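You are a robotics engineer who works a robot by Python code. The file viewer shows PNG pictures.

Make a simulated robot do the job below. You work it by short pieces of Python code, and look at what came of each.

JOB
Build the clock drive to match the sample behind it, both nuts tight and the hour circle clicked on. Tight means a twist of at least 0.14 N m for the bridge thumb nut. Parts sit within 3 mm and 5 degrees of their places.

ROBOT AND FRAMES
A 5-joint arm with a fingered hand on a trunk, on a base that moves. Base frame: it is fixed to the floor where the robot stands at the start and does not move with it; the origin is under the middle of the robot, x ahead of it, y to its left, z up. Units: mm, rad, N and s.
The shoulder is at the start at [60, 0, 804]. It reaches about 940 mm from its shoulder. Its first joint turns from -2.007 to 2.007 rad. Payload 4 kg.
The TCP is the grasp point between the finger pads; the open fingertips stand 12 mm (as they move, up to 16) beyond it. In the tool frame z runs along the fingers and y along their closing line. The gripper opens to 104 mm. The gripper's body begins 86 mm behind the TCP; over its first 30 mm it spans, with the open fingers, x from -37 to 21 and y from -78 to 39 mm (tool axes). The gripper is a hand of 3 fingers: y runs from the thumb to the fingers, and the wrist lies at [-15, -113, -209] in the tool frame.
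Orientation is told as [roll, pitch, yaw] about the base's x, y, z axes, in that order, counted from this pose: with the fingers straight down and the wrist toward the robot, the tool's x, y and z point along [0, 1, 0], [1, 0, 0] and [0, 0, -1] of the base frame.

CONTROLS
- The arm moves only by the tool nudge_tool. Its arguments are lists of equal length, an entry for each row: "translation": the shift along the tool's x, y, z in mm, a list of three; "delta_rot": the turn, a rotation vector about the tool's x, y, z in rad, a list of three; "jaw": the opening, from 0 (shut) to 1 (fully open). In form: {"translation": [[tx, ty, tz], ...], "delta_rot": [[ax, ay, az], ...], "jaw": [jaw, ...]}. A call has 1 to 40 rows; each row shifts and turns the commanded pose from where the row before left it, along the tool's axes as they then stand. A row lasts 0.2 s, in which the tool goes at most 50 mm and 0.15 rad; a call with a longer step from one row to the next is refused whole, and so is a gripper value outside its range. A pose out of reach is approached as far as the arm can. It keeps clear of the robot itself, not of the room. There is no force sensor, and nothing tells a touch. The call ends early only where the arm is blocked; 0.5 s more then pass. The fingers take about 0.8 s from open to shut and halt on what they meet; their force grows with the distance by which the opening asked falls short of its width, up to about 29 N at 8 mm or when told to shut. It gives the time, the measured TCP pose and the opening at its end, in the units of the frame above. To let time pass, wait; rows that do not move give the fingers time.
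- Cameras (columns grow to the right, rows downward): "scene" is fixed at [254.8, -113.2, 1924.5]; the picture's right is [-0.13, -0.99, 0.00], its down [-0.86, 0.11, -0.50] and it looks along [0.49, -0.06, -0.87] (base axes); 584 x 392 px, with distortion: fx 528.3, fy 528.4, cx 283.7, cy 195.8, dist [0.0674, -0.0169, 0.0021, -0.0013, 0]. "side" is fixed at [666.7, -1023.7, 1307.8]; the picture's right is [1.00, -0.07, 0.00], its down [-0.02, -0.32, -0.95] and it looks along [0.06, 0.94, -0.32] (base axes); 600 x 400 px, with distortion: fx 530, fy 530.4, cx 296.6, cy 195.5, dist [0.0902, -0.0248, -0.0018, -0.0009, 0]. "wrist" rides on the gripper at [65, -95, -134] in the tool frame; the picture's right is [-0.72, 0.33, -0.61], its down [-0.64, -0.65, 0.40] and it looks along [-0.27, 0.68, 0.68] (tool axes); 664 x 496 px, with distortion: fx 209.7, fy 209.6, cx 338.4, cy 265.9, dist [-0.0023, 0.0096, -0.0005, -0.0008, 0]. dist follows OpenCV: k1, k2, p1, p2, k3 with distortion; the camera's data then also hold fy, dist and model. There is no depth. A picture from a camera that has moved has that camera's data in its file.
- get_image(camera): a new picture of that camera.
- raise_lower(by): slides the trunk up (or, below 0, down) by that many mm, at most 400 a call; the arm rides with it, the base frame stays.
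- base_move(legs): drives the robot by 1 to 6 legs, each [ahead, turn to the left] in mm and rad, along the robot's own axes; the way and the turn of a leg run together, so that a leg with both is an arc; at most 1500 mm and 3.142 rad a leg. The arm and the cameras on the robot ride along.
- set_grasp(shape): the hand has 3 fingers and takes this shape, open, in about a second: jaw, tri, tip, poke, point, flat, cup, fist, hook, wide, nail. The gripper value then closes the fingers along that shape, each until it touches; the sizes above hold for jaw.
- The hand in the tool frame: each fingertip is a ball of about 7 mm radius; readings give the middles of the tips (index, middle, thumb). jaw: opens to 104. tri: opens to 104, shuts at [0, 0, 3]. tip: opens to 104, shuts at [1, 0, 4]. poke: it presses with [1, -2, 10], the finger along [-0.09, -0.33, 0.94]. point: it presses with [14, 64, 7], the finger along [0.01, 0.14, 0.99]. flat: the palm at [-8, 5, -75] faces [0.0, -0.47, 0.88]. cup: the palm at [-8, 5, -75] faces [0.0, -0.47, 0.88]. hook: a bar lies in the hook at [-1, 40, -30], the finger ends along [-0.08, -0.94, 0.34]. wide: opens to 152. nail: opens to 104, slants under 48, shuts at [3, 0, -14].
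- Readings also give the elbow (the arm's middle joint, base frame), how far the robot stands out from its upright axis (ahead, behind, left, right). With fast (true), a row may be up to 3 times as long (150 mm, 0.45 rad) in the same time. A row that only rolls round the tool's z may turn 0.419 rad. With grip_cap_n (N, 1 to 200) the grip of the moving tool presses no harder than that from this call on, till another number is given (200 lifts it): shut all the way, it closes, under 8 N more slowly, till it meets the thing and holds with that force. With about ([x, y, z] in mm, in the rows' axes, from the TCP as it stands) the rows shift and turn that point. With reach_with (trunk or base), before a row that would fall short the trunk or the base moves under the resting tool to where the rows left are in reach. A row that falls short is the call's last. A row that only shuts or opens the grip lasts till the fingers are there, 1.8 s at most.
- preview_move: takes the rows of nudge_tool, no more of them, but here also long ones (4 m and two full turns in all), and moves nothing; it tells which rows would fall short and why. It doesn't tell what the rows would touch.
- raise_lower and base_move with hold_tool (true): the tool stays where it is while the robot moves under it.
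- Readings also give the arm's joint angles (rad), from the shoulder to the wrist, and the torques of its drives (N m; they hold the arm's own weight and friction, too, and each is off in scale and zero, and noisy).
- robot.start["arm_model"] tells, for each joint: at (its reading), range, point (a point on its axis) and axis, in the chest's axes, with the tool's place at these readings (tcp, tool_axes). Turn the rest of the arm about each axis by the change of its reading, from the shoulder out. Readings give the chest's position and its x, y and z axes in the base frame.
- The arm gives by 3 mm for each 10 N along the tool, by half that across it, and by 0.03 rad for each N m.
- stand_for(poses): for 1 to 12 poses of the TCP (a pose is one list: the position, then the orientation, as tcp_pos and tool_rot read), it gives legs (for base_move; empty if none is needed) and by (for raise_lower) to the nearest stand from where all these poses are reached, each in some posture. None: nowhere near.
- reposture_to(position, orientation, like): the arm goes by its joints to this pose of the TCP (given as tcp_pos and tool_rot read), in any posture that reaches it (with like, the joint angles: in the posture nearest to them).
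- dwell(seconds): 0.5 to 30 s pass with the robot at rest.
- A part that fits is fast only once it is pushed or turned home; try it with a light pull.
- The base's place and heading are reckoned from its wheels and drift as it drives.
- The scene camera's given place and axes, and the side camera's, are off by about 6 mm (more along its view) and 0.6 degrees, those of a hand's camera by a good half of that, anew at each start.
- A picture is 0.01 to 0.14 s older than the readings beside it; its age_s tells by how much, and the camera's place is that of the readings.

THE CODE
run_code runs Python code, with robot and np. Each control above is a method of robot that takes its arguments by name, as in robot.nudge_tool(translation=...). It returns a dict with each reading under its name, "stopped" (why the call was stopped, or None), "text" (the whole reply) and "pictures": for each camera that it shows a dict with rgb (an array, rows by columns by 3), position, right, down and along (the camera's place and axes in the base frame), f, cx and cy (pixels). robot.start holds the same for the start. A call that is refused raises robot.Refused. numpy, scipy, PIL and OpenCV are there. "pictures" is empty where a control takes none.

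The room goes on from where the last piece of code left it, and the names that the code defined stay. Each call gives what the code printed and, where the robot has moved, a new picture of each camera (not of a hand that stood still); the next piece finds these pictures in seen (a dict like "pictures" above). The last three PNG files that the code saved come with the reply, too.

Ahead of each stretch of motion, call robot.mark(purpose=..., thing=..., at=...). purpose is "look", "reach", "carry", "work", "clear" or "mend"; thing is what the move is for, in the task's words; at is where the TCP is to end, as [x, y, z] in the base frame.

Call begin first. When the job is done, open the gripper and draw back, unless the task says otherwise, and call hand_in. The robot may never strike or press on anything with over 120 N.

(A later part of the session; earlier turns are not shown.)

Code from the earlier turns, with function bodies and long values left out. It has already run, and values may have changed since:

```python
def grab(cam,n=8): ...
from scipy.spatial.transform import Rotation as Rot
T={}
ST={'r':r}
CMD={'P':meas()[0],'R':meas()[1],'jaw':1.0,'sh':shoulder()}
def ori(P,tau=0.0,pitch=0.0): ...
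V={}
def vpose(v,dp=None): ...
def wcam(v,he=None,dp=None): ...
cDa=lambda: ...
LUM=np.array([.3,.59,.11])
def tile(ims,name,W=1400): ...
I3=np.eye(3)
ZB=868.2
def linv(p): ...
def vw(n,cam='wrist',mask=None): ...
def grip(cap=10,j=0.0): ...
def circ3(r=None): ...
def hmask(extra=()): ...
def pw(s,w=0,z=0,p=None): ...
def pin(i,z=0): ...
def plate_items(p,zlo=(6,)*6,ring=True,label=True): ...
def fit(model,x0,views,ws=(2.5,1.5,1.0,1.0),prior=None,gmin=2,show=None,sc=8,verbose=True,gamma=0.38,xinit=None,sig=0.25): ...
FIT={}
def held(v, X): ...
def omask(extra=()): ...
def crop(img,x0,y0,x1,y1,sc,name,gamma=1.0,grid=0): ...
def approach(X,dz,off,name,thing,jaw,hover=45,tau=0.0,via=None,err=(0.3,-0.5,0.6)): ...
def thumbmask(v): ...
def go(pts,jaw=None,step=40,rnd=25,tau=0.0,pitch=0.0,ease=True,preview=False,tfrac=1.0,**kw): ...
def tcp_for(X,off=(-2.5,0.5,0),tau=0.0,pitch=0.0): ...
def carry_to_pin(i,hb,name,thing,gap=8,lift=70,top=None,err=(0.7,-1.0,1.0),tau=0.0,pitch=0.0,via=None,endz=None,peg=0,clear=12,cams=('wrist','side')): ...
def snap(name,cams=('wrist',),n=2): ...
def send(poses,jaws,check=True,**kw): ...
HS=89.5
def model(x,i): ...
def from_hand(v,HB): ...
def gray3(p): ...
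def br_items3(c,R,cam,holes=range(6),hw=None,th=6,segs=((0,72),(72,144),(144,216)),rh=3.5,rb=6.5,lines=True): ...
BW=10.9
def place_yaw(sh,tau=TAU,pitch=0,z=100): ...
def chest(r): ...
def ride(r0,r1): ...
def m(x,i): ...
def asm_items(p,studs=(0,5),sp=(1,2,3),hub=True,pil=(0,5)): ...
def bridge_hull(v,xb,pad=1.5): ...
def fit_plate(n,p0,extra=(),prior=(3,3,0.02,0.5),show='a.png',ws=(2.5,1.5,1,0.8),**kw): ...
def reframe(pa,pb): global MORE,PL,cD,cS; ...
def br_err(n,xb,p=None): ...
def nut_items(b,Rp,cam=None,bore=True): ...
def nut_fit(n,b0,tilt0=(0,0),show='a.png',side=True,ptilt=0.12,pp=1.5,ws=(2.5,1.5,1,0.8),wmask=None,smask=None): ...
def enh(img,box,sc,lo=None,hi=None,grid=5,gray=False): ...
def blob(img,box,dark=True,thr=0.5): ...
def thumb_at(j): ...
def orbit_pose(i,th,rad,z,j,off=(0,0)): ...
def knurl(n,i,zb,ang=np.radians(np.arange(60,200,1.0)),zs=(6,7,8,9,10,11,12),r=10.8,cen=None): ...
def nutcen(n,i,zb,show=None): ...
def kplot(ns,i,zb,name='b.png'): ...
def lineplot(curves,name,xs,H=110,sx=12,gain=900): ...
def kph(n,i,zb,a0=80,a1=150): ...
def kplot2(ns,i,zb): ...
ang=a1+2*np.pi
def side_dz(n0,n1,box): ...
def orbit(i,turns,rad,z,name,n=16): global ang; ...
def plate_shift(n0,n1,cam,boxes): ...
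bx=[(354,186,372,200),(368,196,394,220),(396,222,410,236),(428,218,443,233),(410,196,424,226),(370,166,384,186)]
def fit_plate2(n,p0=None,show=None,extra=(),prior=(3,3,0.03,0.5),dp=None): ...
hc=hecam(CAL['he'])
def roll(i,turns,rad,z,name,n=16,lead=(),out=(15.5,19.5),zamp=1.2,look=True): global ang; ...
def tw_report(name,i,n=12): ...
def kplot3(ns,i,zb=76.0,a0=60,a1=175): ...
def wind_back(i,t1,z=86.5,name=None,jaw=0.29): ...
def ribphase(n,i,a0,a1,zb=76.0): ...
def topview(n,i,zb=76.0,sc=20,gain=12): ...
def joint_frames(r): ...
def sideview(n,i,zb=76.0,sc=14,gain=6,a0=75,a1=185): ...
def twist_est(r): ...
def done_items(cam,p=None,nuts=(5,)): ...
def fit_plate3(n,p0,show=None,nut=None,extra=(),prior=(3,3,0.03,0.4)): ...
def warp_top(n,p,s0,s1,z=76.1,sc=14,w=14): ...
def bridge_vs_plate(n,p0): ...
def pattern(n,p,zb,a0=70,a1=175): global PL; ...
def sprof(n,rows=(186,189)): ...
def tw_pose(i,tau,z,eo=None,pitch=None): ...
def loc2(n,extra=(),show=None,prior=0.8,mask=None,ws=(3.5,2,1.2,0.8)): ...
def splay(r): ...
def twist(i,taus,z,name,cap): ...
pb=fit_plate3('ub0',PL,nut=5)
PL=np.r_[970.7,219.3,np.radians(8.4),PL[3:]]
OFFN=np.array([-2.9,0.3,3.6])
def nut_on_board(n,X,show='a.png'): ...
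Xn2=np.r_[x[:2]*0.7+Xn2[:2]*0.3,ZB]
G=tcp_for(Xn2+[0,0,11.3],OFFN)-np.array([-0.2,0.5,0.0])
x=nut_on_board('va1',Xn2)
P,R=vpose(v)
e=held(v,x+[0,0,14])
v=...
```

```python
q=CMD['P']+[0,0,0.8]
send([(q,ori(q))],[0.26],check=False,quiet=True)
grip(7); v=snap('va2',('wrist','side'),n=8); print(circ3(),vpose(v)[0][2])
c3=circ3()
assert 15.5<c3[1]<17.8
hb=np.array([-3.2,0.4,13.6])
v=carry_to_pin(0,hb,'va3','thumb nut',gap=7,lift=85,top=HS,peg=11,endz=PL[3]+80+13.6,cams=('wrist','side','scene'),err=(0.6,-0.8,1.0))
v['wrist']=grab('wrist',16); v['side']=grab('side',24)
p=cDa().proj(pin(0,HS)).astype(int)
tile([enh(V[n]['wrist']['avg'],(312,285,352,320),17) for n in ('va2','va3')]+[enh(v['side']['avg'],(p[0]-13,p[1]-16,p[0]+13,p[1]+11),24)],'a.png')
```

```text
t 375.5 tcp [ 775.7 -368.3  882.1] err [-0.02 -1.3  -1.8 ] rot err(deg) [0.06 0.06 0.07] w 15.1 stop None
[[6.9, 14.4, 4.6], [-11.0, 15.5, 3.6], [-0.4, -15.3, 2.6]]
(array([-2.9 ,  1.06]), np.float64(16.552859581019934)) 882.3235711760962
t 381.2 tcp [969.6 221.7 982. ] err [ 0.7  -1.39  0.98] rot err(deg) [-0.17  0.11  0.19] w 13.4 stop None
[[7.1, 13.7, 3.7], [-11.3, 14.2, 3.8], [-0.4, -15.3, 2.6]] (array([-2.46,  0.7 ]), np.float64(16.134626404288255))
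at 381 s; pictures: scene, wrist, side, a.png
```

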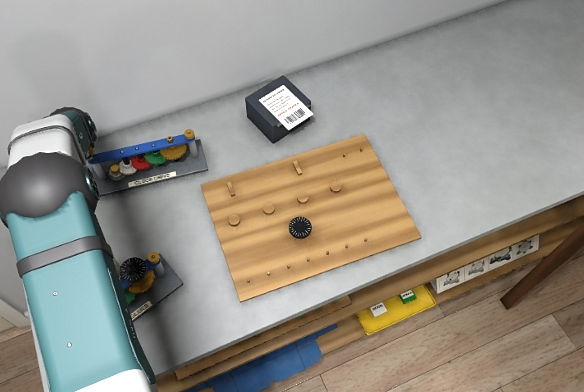

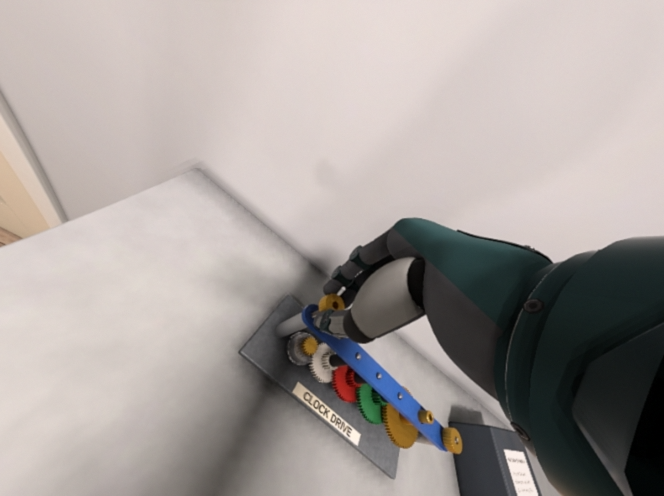

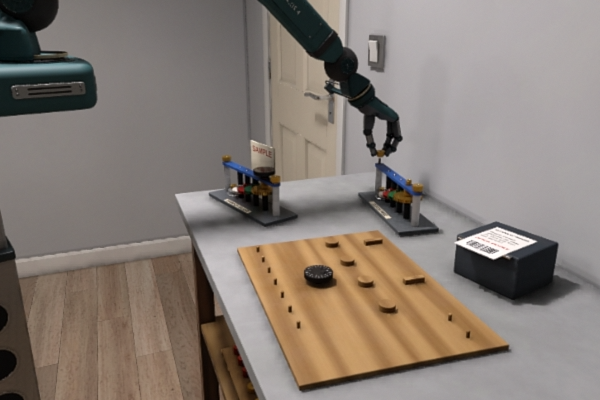

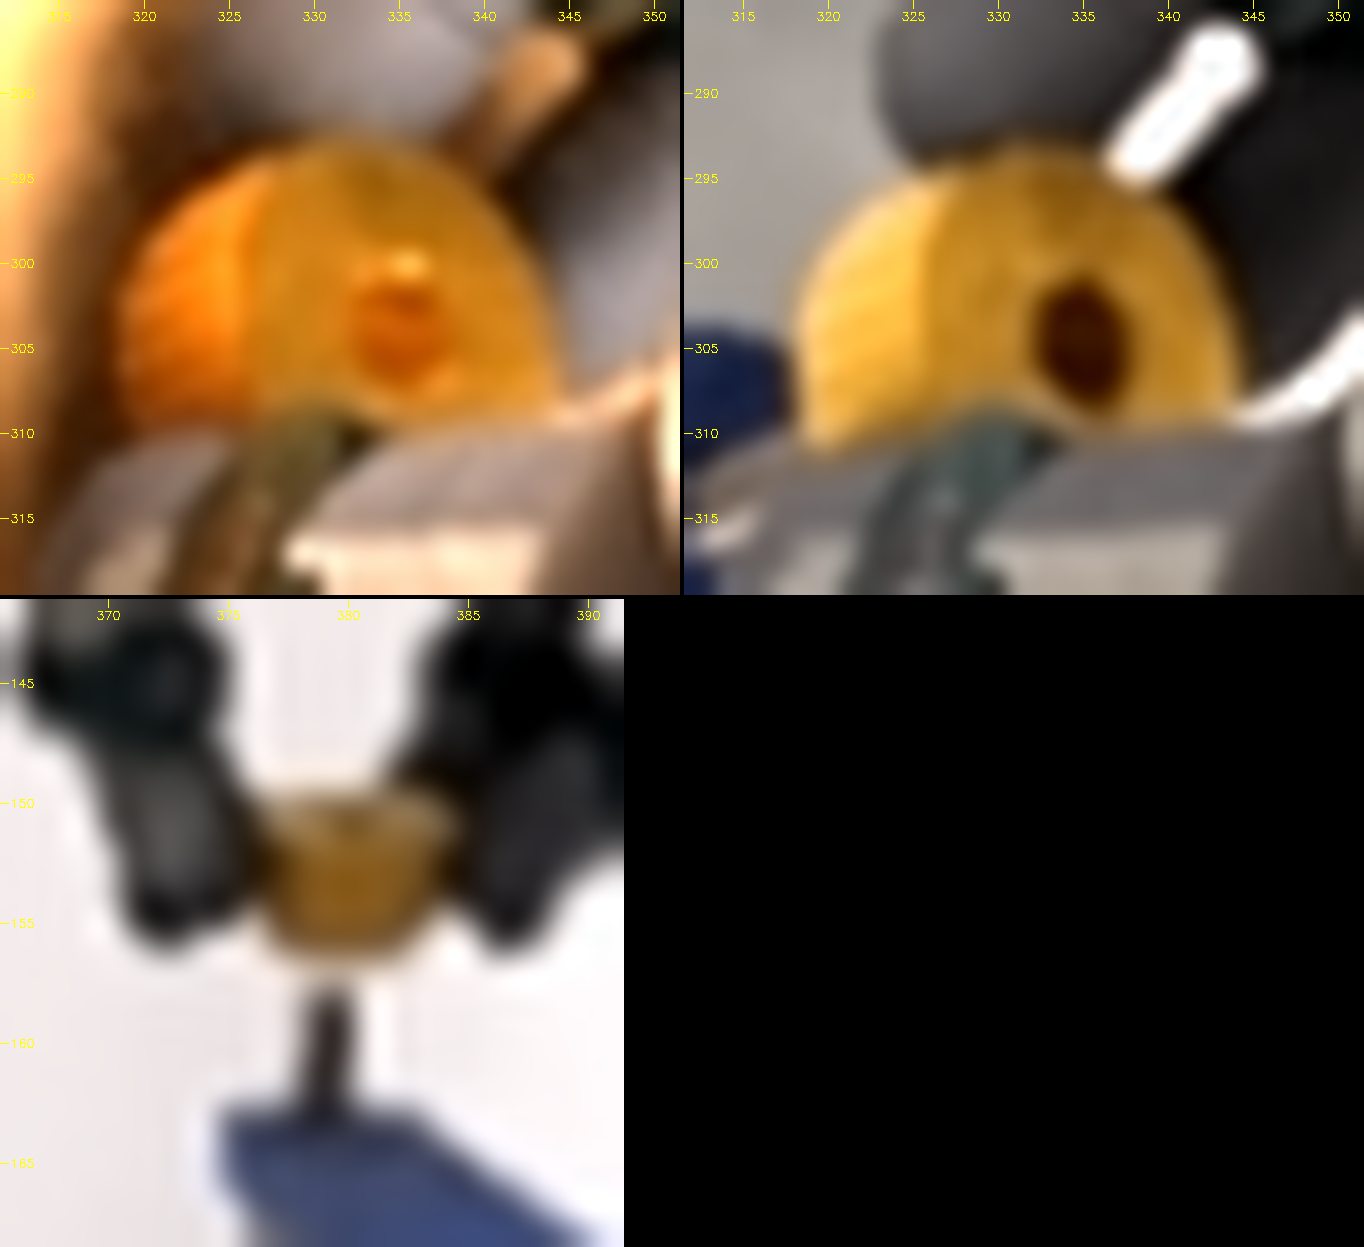

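```python
def left_items(cam,p=None):
    p=PL if p is None else p
    it=plate_items(p,[200]*6,False)
    c=pw(108,0.0,76.3,p); R=Rot.from_euler('z',p[2]-0.004).as_matrix()
    it+=[m for m in br_items3(c,R,cam,holes=(1,2,3),th=6.1,rh=3.55,segs=((40,100),(100,160),(184,200))) if m[5]!='botnear+top']
    it+=[(pw(0,0,0,p),I3,8,3,55,'sides',None),(pw(172,0,0,p),I3,3.2,77,88,'top',LUM),(pw(216,0,76,p),I3,10.8,4,14,'top',None)]
    k=lambda q,n,A,Z,X3: ((X3-pw(0,0,0,p))@R[:,1])>0
    it+=[(c+R@[0,108,0],R,BW,-6.1,0,'botnear+topfar',None,k)]
    return it
def loc3(n,show=None,extra=(),prior=0.8,ws=(3,2,1.2,0.8)):
    v=V[n]; cam=wcam(v,None,np.zeros(6)); x0=np.r_[0.1,0.1,-0.6,np.radians([-0.05,0.1,0.03])]; m1,m2=omask(extra),hmask(extra)
    x,sd=fit(lambda x,i:left_items(cam),x0,[((lambda x:wcam(v,None,x)),gray3(v['wrist']),lambda q:m1(q)&m2(q))],ws=ws,prior=[prior]*3+[0.001]*3,verbose=False,gmin=1.5,show=show,sc=5)
    v['dp']=x; print('loc',n,x[:3],np.degrees(x[3:]),'n',FIT['n'],'med %.2f'%FIT['med'],'err',vpose(v)[0]-v['cmd'][0])
v=V['va3']; loc3('va3',show='a.png')
uv,rad=blob(v['wrist']['avg'],(329,298,340,309)); print(uv,rad)
cd=cDa(); print(cd.proj(pin(0,HS)),cd.proj(pin(0,80)),cd.proj(pin(0,HS+21)),cd.proj(pin(0,HS+8)))
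g=linv(v['side'])@LUM
for row in (155,156,159,160,161):
    seg=g[row,374:386] if row<157 else g[row,376:383]; w_=np.maximum(seg.max()*0.9-seg,0); print(row,(np.arange(len(seg))@w_/w_.sum()+(374 if row<157 else 376)).round(2),seg.round())
for dp in (np.zeros(6),v['dp']):
    P,R=vpose(v,dp)
    for z in (-0.6,0.0):
        t=hc.atz(uv,z); print(t,P+R@t-pin(0,HS))
```

```text
loc va3 [-0.46  0.1  -0.17] [ 0.01  0.11 -0.05] n 584 med 0.11 err [ 0.41 -1.54  0.23]
[335.01 304.71] 3.5388563950156997
[379.24 158.31] [379.05 162.07] [379.67 149.92] [379.4  155.13]
155 378.96 [ 8. 16. 35. 14. 10. 13. 13. 12. 11. 18. 45. 26.]
156 379.43 [58. 79. 73. 35. 19. 17. 17. 17. 23. 53. 92. 80.]
159 379.13 [81. 80. 38.  5. 14. 85. 88.]
160 379.12 [82. 81. 35.  4. 12. 84. 88.]
161 379.02 [83. 79. 24.  3. 17. 84. 89.]
[-2.64  1.03 -0.6 ] [ 0.72 -0.14 20.6 ]
[-2.93  1.47  0.  ] [ 1.23 -0.31 20.  ]
[-2.64  1.03 -0.6 ] [ 0.26 -0.04 20.43]
[-2.93  1.47  0.  ] [ 0.77 -0.21 19.83]
at 381 s; pictures: a.png
```

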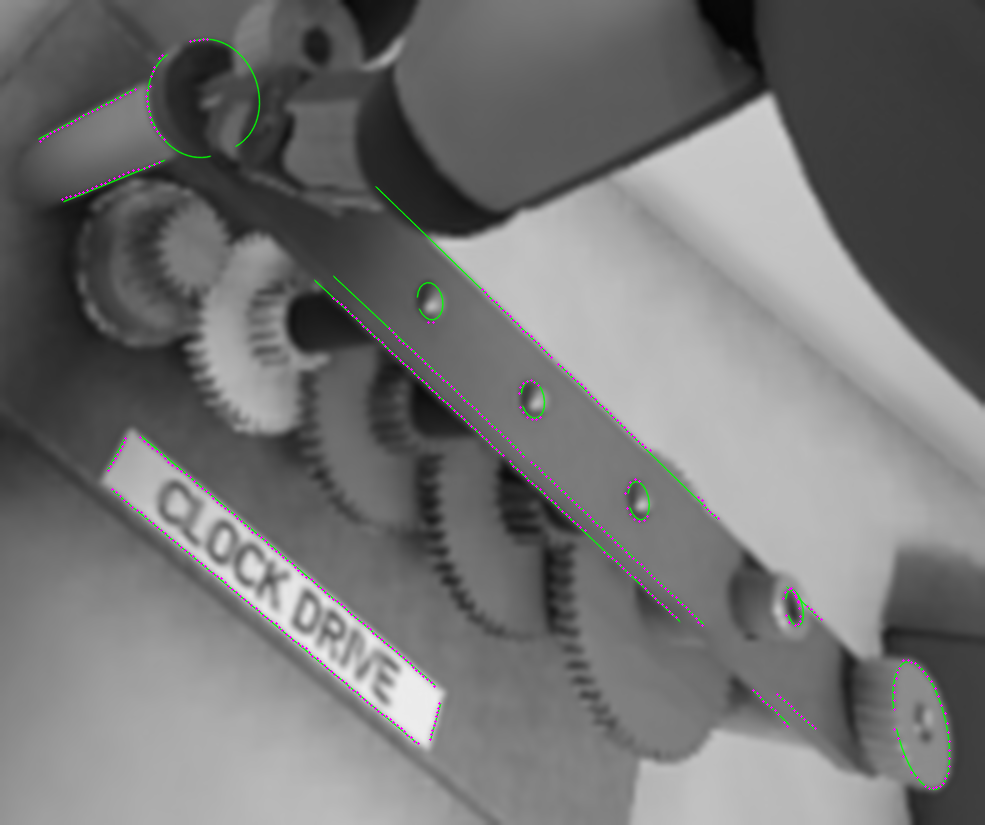

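```python
A=CMD['P']+[-0.8,0.15,0]
ps=[A+[0,0,-z] for z in (2,4.5,7,8.5,9.6)]
send([(q,ori(q)) for q in ps],[0.0]*len(ps))
v=snap('va4',('wrist','side'),n=12); loc3('va4'); P,R=vpose(v)
uv4,_=blob(v['wrist']['avg'],(329,298,340,309)); hb=np.array([-2.75,1.2,13.6])
print(uv4-uv,v['r']['joint torques'],V['va3']['r']['joint torques'],'bottom',P+R@hb-pin(0,HS))
good=np.linalg.norm(uv4-uv)<1.0 and v['r']['joint torques'][1]<V['va3']['r']['joint torques'][1]+1.5
if good:
    e=P+R@hb-pin(0,80.2); A=CMD['P']-[0.6*e[0],0.6*e[1],0]; D=e[2]+0.7
    ps=[A+[0,0,-D*u] for u in (0.3,0.6,0.85,1.0)]
    send([(q,ori(q)) for q in ps],[0.0]*len(ps))
    v=snap('va5',('wrist','side'),n=16); loc3('va5'); P,R=vpose(v); print(v['r']['joint torques'],'bottom',P+R@hb-pin(0))
p=cDa().proj(pin(0,HS)).astype(int); ns=[n for n in ('va3','va4','va5') if n in V]
tile([enh(V[n]['wrist']['avg'],(312,285,352,320),11) for n in ns]+[enh(V[n]['side']['avg'],(p[0]-13,p[1]-14,p[0]+13,p[1]+11),17) for n in ns],'a.png')
```

```text
t 382.3 tcp [969.7 222.3 972.1] err [ 1.6  -0.94  0.68] rot err(deg) [-0.17  0.11  0.21] w 13.4 stop None
loc va4 [-0.37 -0.3  -0.19] [-0.01  0.1  -0.02] n 581 med 0.10 err [ 0.34 -1.61  0.11]
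[-0.11 -0.57] [-0.21, -22.53, 0.22, -7.39, -0.06, -0.89, 0.05] [-0.25, -22.2, 0.27, -7.41, -0.05, -0.68, 0.05] bottom [-0.42 -0.01 -3.49]
t 383.4 tcp [969.5 221.2 966.7] err [ 1.15 -2.05  1.79] rot err(deg) [-0.29  0.11  0.21] w 13.5 stop None
loc va5 [ 0.12  0.22 -0.73] [ 0.02  0.12 -0.06] n 596 med 0.10 err [ 0.3  -1.39  1.27]
[-1.77, -21.98, 0.26, -6.77, -0.03, -0.93, 0.11] bottom [-0.18  0.23 80.66]
at 383 s; pictures: scene, wrist, side, a.png
```

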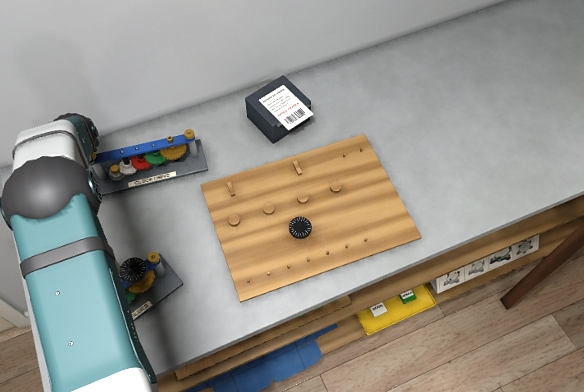

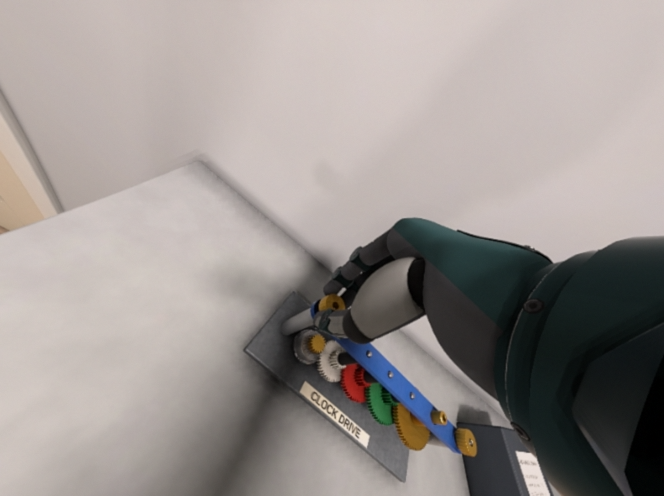

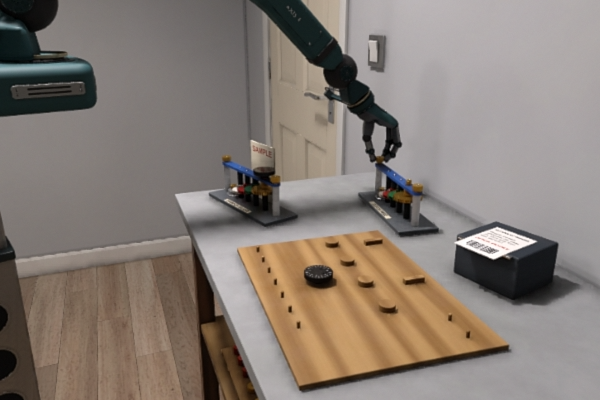

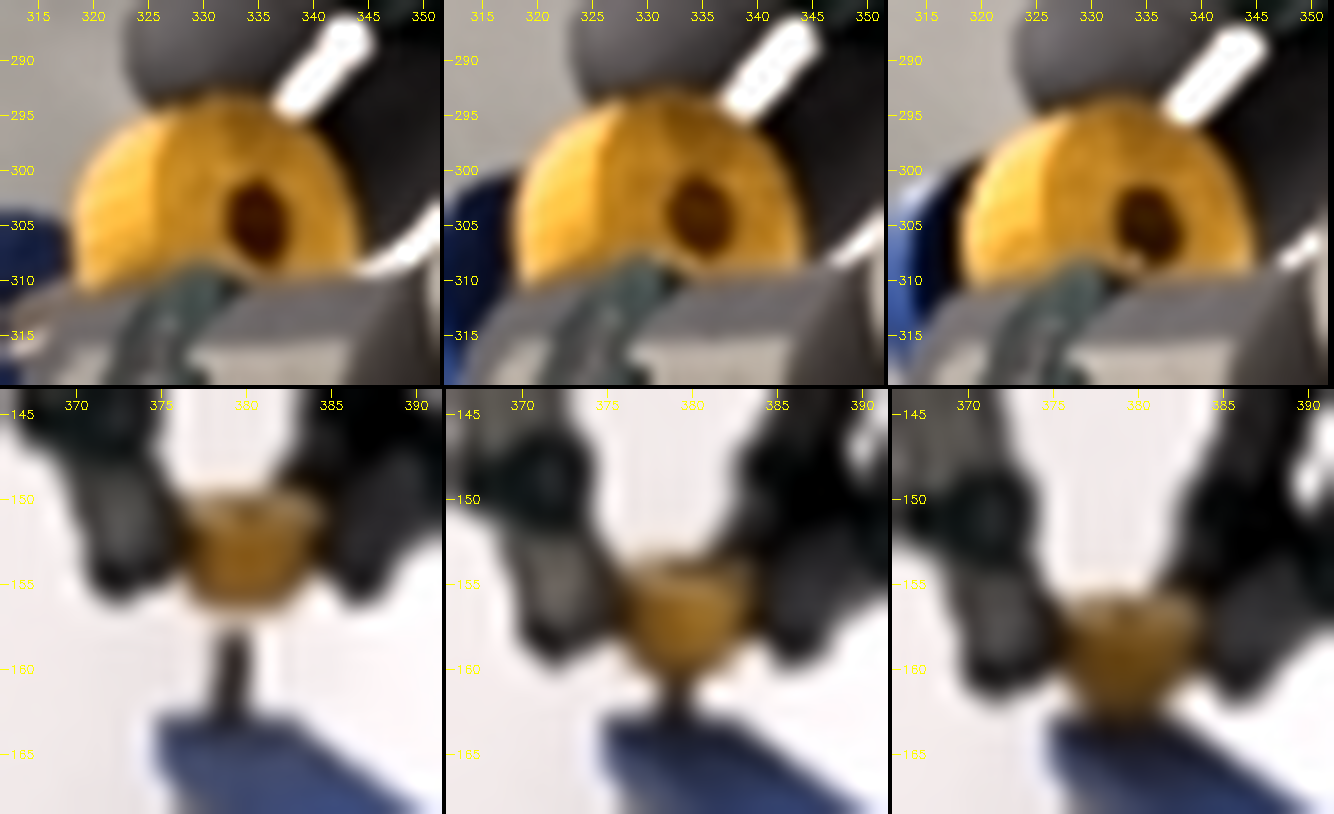

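```python
EO=np.array([0.4,-0.2,0.9]); JO=0.34
P0=CMD['P'].copy(); th0=np.arctan2(*(CMD['R']@[0.15,-1,0])[1::-1])%(2*np.pi); print(np.degrees(th0))
robot.mark(purpose='work',thing='thumb nut',at=orbit_pose(0,th0,19.5,89,JO)[0].round().tolist())
def roll_rows(i,N,rad,z0,z1,lead=(),out=(15.5,19.5),n=16,zamp=1.2):
    global ang
    angs=ang-np.arange(1,N+1)*2*np.pi/n; rr=np.full(N,float(rad)); rr[:len(lead)]=lead
    if len(out): rr[-len(out):]=out
    rr=rr+1.2*np.maximum(0,np.cos(angs-np.radians(15)+np.pi/2))**2; zz=np.linspace(z0,z1,N); ang=angs[-1]%(2*np.pi)
    return [orbit_pose(i,a,r_,z+zamp*np.cos(a-np.radians(175)),JO,(0.4,0.1)) for a,r_,z in zip(angs,rr,zz)]
def roll_look(name,i,zb):
    v=snap(name,('wrist','side'),n=16); loc3(name); P,R=vpose(v); t=P+R@np.array(v['r']['fingertips'][2])-pin(i)
    print(v['r']['time_s'],'give',np.array(v['r']['fingertips'][2])-thumb_at(JO),'thumb r %.1f z %.1f'%(np.linalg.norm(t[:2]),t[2]),'nut',nutcen(name,i,zb,show='b.png')-pin(i),'plate',plate_shift('va3',name,'side',[bx[0],bx[1],bx[4]])); return v
ang=th0
poses=[(P0+[0,0,-0.8],CMD['R']),(P0+[0,0,-1.4],CMD['R']),(P0+[0,0,-1.4],CMD['R']),(P0+[0,-0.5,0],CMD['R']),(P0+[0,-0.8,1.0],CMD['R']),orbit_pose(0,th0,21,92,JO)]; jaws=[0,0,0,0.24,JO,JO]
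rows=roll_rows(0,32,12.6,91.2,90.6,lead=(16,)); poses+=rows; jaws+=[JO]*len(rows)
send(poses[:3],jaws[:3],quiet=True); print(ST['r']['joint torques'])
send(poses[3:],jaws[3:],quiet=True,grip_cap_n=20)
v=roll_look('vb0',0,79.2)
p=cDa().proj(pin(0,HS)).astype(int); SB=(p[0]-13,p[1]-14,p[0]+13,p[1]+11)
tile([enh(V[n]['side']['avg'],SB,20) for n in ('va5','vb0')],'a.png')
```

```text
186.28807835668908
[-1.77, -20.49, 0.29, -6.33, -0.05, -0.62, 0.11]
loc vb0 [-0.27  1.1  -1.  ] [ 0.03  0.11 -0.07] n 634 med 0.11 err [ 0.51 -1.93 -0.16]
391.6 give [ 2.2   0.78 -0.45] thumb r 18.7 z 91.0 nut [ 0.04 -0.61 79.15] plate [[0.01, 0.0], [0.01, 0.0], [-0.0, -0.01]]
at 392 s; pictures: scene, wrist, side, b.png, a.png
```

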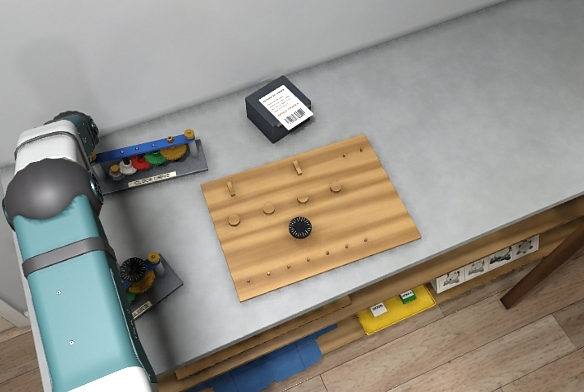

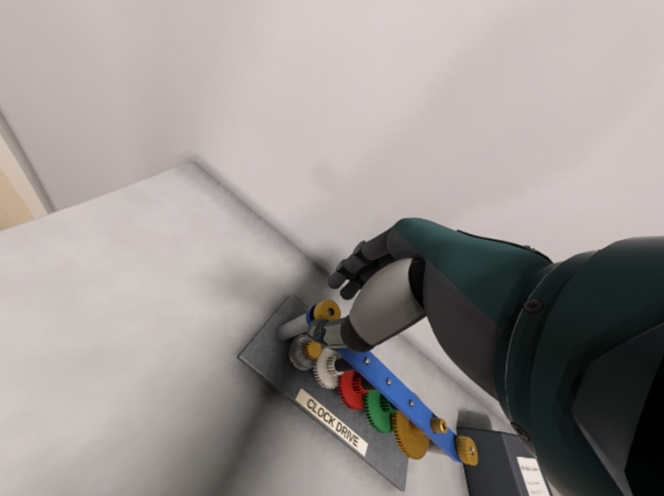

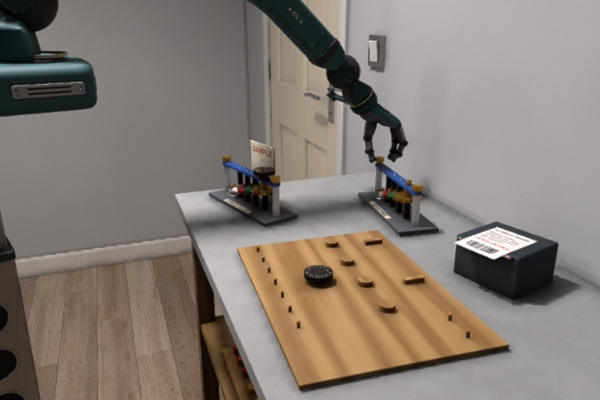

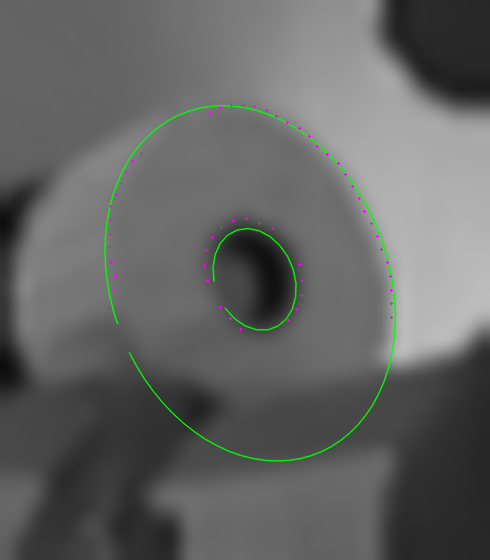

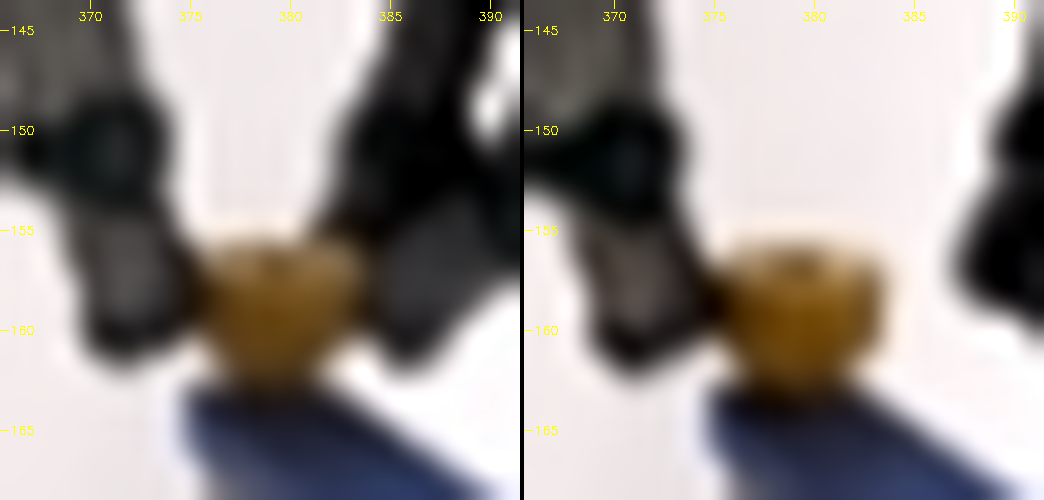

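```python
EO=np.array([0.4,-1.3,1.9])
rows=roll_rows(0,32,12.6,90.4,89.8,lead=(15,)); send(rows,[JO]*32,quiet=True)
v=roll_look('vb1',0,78.1); d1=side_dz('vb0','vb1',(377,152,386,160)); print(d1)
if d1[1]>0.2 and abs(d1[0])<0.3:
    rows=roll_rows(0,32,12.6,89.6,89.0,lead=(15,)); send(rows,[JO]*32,quiet=True)
    v=roll_look('vb2',0,77.0); print(side_dz('vb0','vb2',(377,152,386,160)))
tile([enh(V[n]['side']['avg'],SB,17) for n in ('vb0','vb1','vb2') if n in V],'a.png')
```

```text
loc vb1 [ 0.5   0.8  -0.89] [ 0.02  0.11 -0.02] n 633 med 0.12 err [ 0.53 -0.44 -1.97]
399.2 give [ 0.4  -0.22 -0.05] thumb r 19.2 z 87.1 nut [-0.16 -0.51 78.47] plate [[0.01, -0.02], [0.01, -0.0], [-0.02, -0.05]]
[0.02 0.46]
loc vb2 [-0.12  0.55  0.35] [ 0.06  0.15 -0.09] n 645 med 0.12 err [ 0.98 -1.53 -1.92]
406.1 give [ 2.    0.68 -0.25] thumb r 18.3 z 86.5 nut [-0.08 -0.62 77.86] plate [[0.02, -0.04], [0.01, -0.0], [-0.02, -0.05]]
[-0.03  0.74]
at 406 s; pictures: scene, wrist, side, b.png, a.png
```

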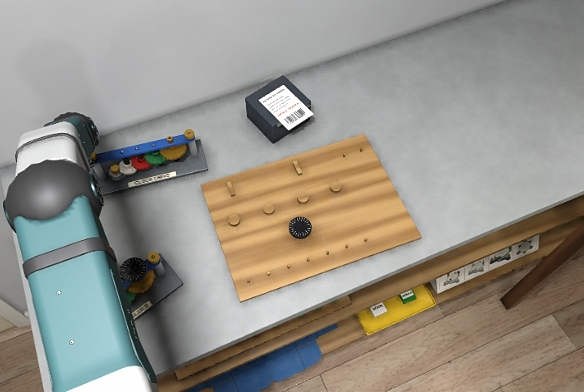

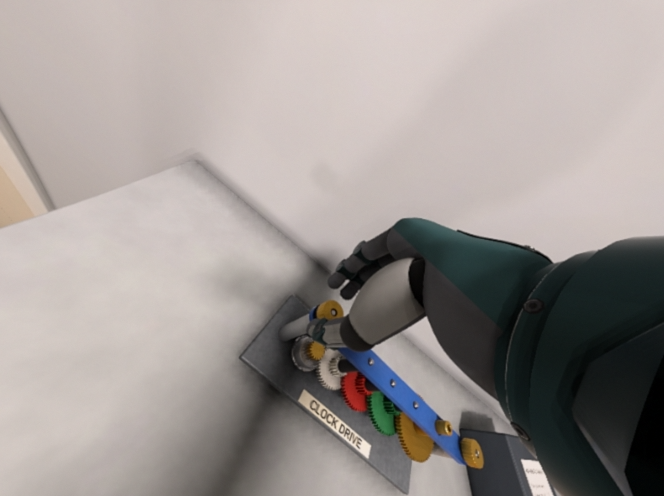

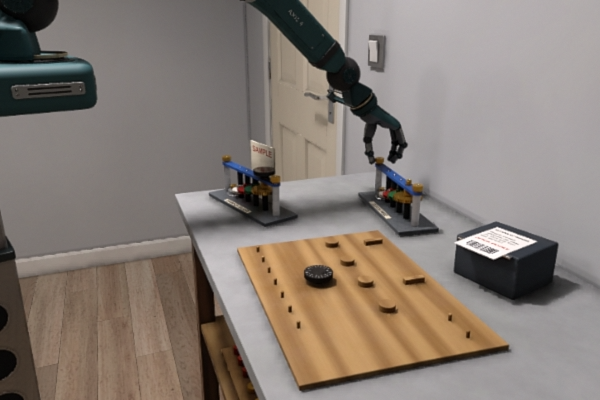

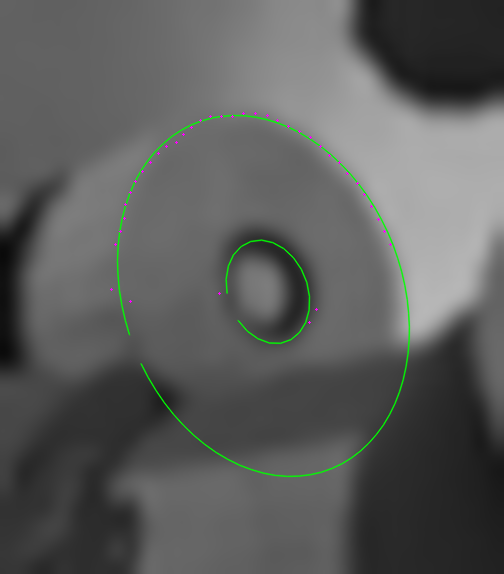

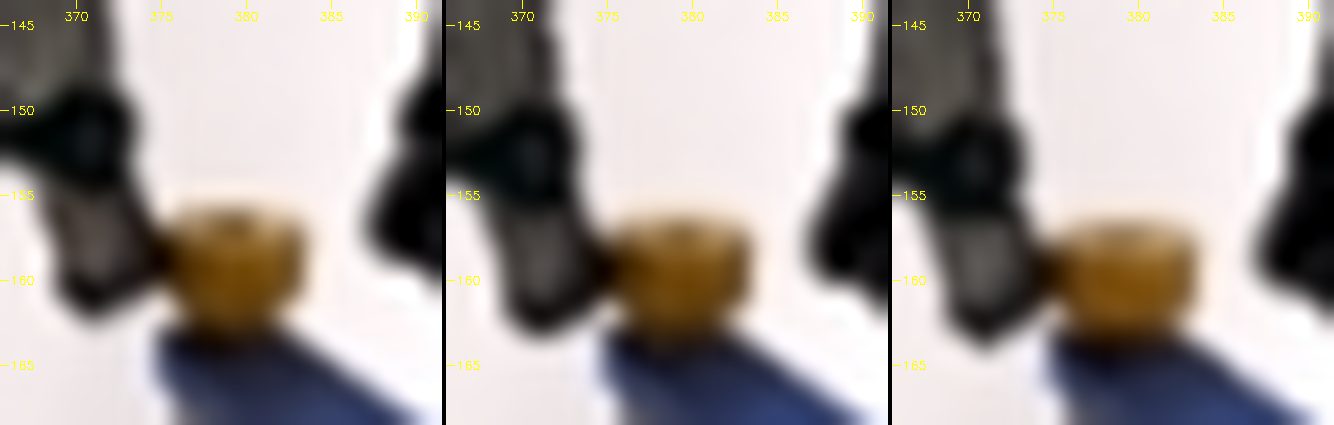

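```python
EO=np.array([0.6,-1.3,0.9])
rows=roll_rows(0,32,12.3,89.0,88.8,lead=(15,)); send(rows,[JO]*32,quiet=True)
v=roll_look('vb3',0,76.8); d1=side_dz('vb0','vb3',(377,152,386,160)); print(d1)
if abs(d1[0])<0.3 and d1[1]<1.2:
    N=32 if d1[1]<1.08 else 16
    rows=roll_rows(0,N,12.3,88.7,88.5,lead=(15,)); send(rows,[JO]*N,quiet=True)
    v=roll_look('vb4',0,76.0); print(N,side_dz('vb0','vb4',(377,152,386,160)))
ns=[n for n in ('vb2','vb3','vb4') if n in V]
tile([enh(V[n]['side']['avg'],SB,17) for n in ns]+[enh(V[n]['wrist']['avg'],(308,294,345,326),12,hi=170) for n in ns],'a.png')
```

```text
loc vb3 [0.46 1.01 0.44] [ 0.06  0.26 -0.06] n 634 med 0.12 err [ 2.04  0.   -1.44]
413.0 give [ 2.1  -0.62  0.05] thumb r 18.7 z 87.5 nut [ 0.07  0.39 76.95] plate [[0.03, -0.0], [0.01, -0.0], [-0.03, -0.05]]
[-0.08  1.11]
loc vb4 [0.62 1.17 0.9 ] [ 0.06  0.28 -0.07] n 639 med 0.13 err [ 1.94  0.68 -1.36]
416.7 give [ 0.2  -0.82  0.75] thumb r 18.5 z 86.6 nut [ 0.1  -0.02 76.64] plate [[0.02, -0.01], [0.01, -0.01], [-0.02, -0.04]]
16 [-0.02  1.21]
at 417 s; pictures: scene, wrist, side, b.png, a.png
```

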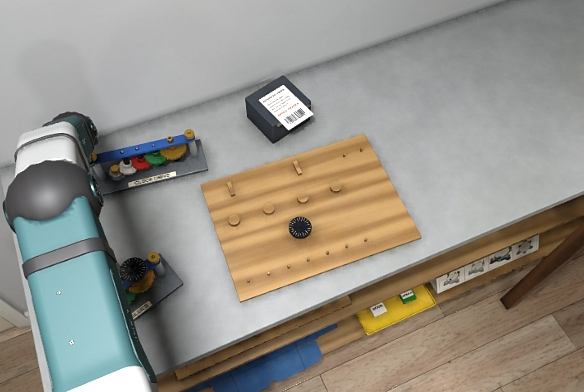

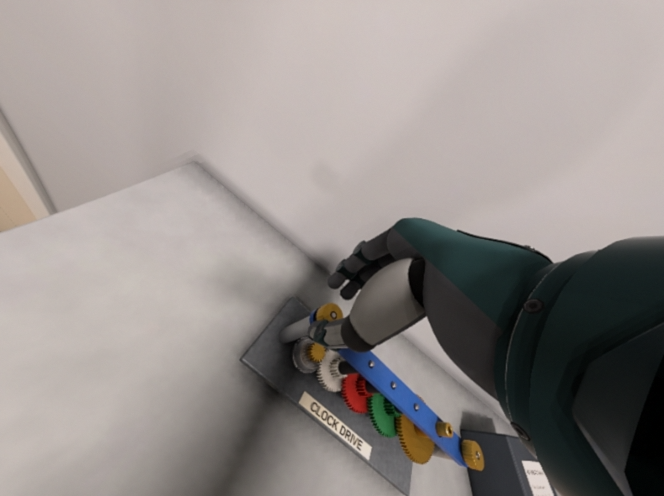

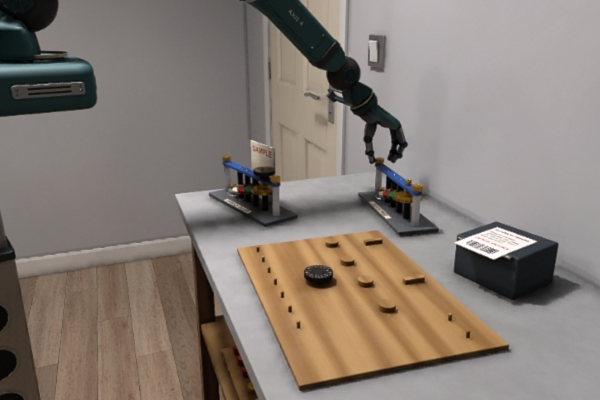

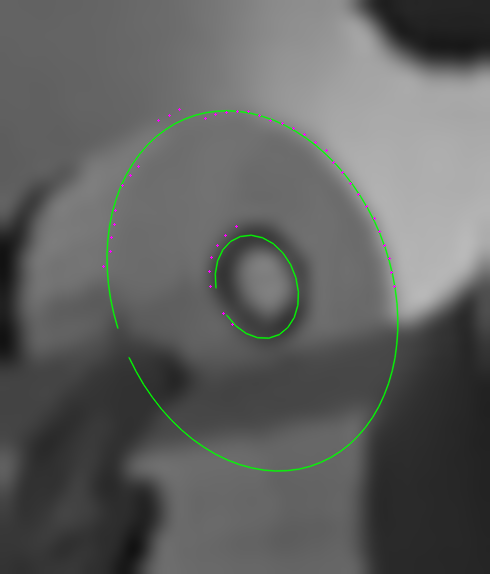

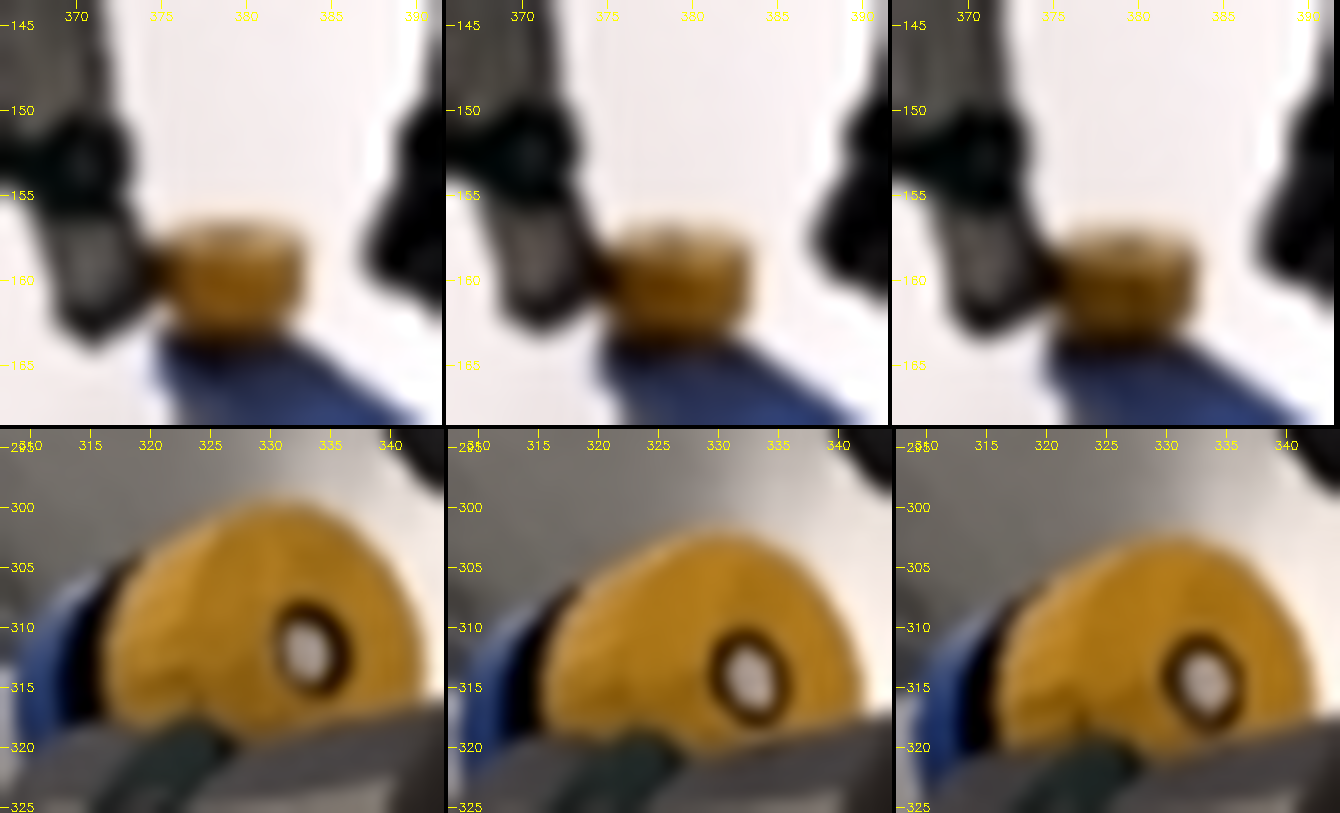

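```python
EO=np.array([1.0,-0.8,0.7])
rows=roll_rows(0,16,12.3,88.6,88.6,lead=(15,)); send(rows,[JO]*16,quiet=True)
v=roll_look('vb5',0,76.0); print(side_dz('vb0','vb5',(377,152,386,160)),side_dz('vb4','vb5',(377,152,386,160)))
def tip_vs_bore(n,i,zb):
    v=V[n]; cam=wcam(v); g=gray3(v['wrist']); c=nutcen(n,i,zb)
    x,sd=fit(lambda x,k:[(c+[x[0],x[1],0],I3,x[2],4,14,'top',LUM),(c+[x[0],x[1],x[3]],I3,x[4],4,14,'top',-LUM)],[0,0,3.4,-0.3,1.7],[(cam,g,None)],ws=(1.2,1,0.8),prior=[1,1,0.3,1.5,0.4],gmin=1.0,verbose=False)
    return x[3].round(2),sd[3].round(2)
for n in ('vb1','vb2','vb3','vb4','vb5'): print(n,tip_vs_bore(n,0,76.5))
print('right nut',tip_vs_bore('ua0',5,76),tip_vs_bore('ub0',5,76),tip_vs_bore('tz1',5,76))
tile([enh(V[n]['wrist']['avg'],(308,294,345,326),12,hi=170) for n in ('vb3','vb4','vb5')],'a.png')
```

```text
loc vb5 [-1.23 -0.36  2.  ] [-0.13  0.12  0.07] n 161 med 0.31 err [ 2.82 -0.02  2.26]
420.4 give [-4.2  -0.92 -1.45] thumb r 17.9 z 92.7 nut [-0.15  0.07 73.87] plate [[-8.04, -0.25], [-4.38, -0.9], [-2.53, -0.39]]
[-2.11  0.74] [-1.02 -0.47]
vb1 (np.float64(-1.43), np.float64(0.3))
vb2 (np.float64(-0.55), np.float64(0.25))
vb3 (np.float64(-0.03), np.float64(0.25))
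vb4 (np.float64(0.21), np.float64(0.24))
vb5 (np.float64(0.07), np.float64(0.81))
right nut (np.float64(0.22), np.float64(0.22)) (np.float64(0.23), np.float64(0.53)) (np.float64(0.22), np.float64(0.3))
at 420 s; pictures: scene, wrist, side, b.png, a.png
```

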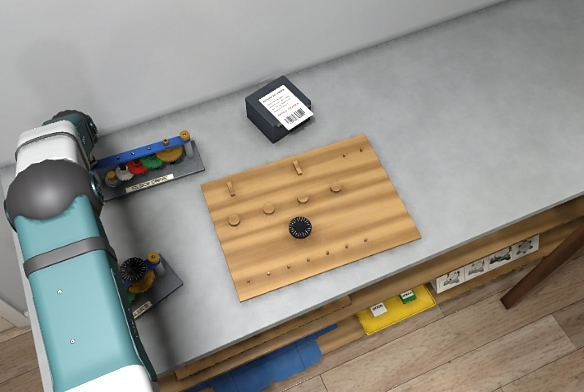

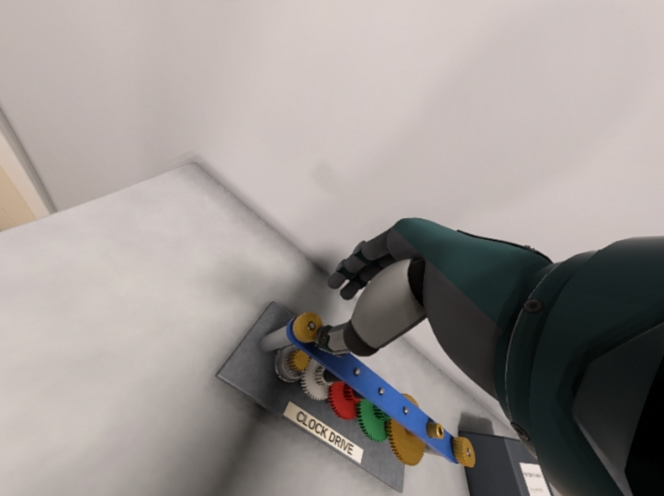

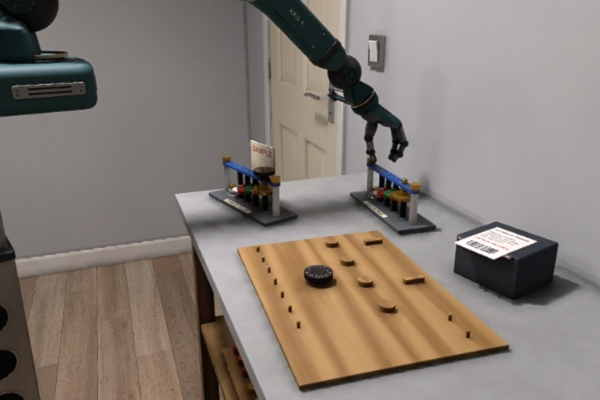

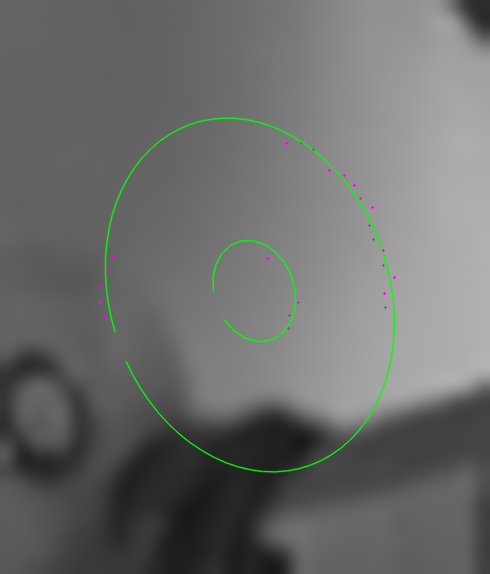

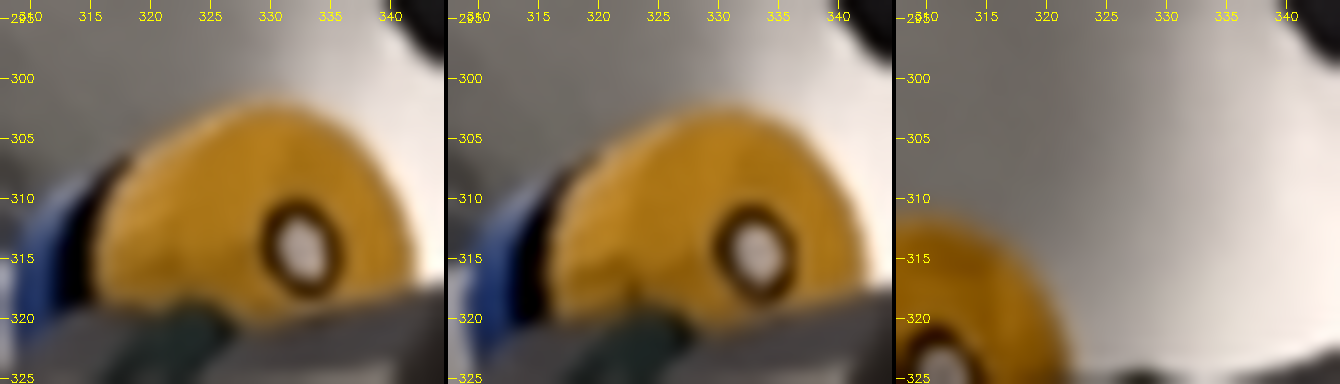

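```python
v=V['vb5']; v['dp']=np.zeros(6); v['wrist']=grab('wrist',16); v['scene']=grab('scene',8); cam=wcam(v)
a=cam.atz((311,326),PL[3]+90.6); b=cam.atz((467,452),PL[3]+90.6); print(a,b,np.linalg.norm(a-b))
p0=np.r_[a[:2],np.arctan2(b[0]-a[0],a[1]-b[1]),PL[3:]]
def fit_plate4(n,p0,show=None,prior=(3,3,0.03,0.5),ws=(5,3,2,1.2,0.8),nut0=True):
    v=V[n]; mk=lambda x:np.r_[x[:4],PL[4:]]; camf=lambda x:wcam(v,None,np.r_[0,0,0,x[4:7]]); c0=camf(np.zeros(7)); m1,m2,m3=omask(),hmask(),thumbmask(v); c=c0.proj(pw(0,0,90,p0))
    def model(x,i):
        it=left_items(c0,mk(x))
        if nut0: it+=[(pw(0,0,76,mk(x)),I3,10.8,4,14,'top',None),(pw(0,0,76,mk(x)),I3,3.3,4,14,'top',LUM)]
        return it
    x,sd=fit(model,np.r_[p0[:4],0,0.002,0],[(camf,gray3(v['wrist']),lambda q:(m1(q)&m2(q))|(m3(q)&(np.linalg.norm(q-c,axis=1)<14)))],ws=ws,prior=list(prior)+[0.001]*3,gmin=1.5,verbose=False,show=show,sc=5)
    p=mk(x); print(n,'yaw',np.degrees(x[2]).round(2),'z',x[3].round(2),'pin0',pw(0,0,0,p)[:2],'pin4',pw(172,0,0,p)[:2],'pin5',pw(216,0,0,p)[:2],'cam turn',np.degrees(x[4:]),FIT); return p
for n in ('vb3','vb4'): fit_plate4(n,PL)
pc=fit_plate4('vb5',p0,show='a.png')
P,R=vpose(v); print([ (P+R@np.array(t)-pw(0,0,0,pc)).round(1) for t in v['r']['fingertips']],v['r']['joint torques'])
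tile([crop(V[n]['side']['avg'],340,120,450,240,6,None,0.7,10) for n in ('vb4','vb5')],'b.png')
```

```text
[951.1  225.71 962.52] [999.23  17.91 962.52] 213.29814239558902
vb3 yaw 8.5 z 871.56 pin0 [970.12 218.33] pin4 [995.54  48.22] pin5 [1002.04    4.7 ] cam turn [ 0.06  0.27 -0.  ] {'n': 661, 'med': np.float64(0.12472968299003076)}
vb4 yaw 8.51 z 871.22 pin0 [969.97 218.09] pin4 [995.42  47.99] pin5 [1001.93    4.47] cam turn [ 0.01  0.28 -0.  ] {'n': 681, 'med': np.float64(0.1426999763145566)}
vb5 yaw 13.31 z 872.1 pin0 [950.98 226.37] pin4 [990.57  58.99] pin5 [1000.7    16.17] cam turn [ 0.09  0.25 -0.  ] {'n': 677, 'med': np.float64(0.1608613161942844)}
[array([50.9, 10.7, 87.4]), array([54.7, -5.8, 88.4]), array([  4. , -12.3,  90.4])] [-8.04, -19.1, 0.4, -2.81, -0.04, 1.0, 0.64]
at 420 s; pictures: a.png, b.png
```

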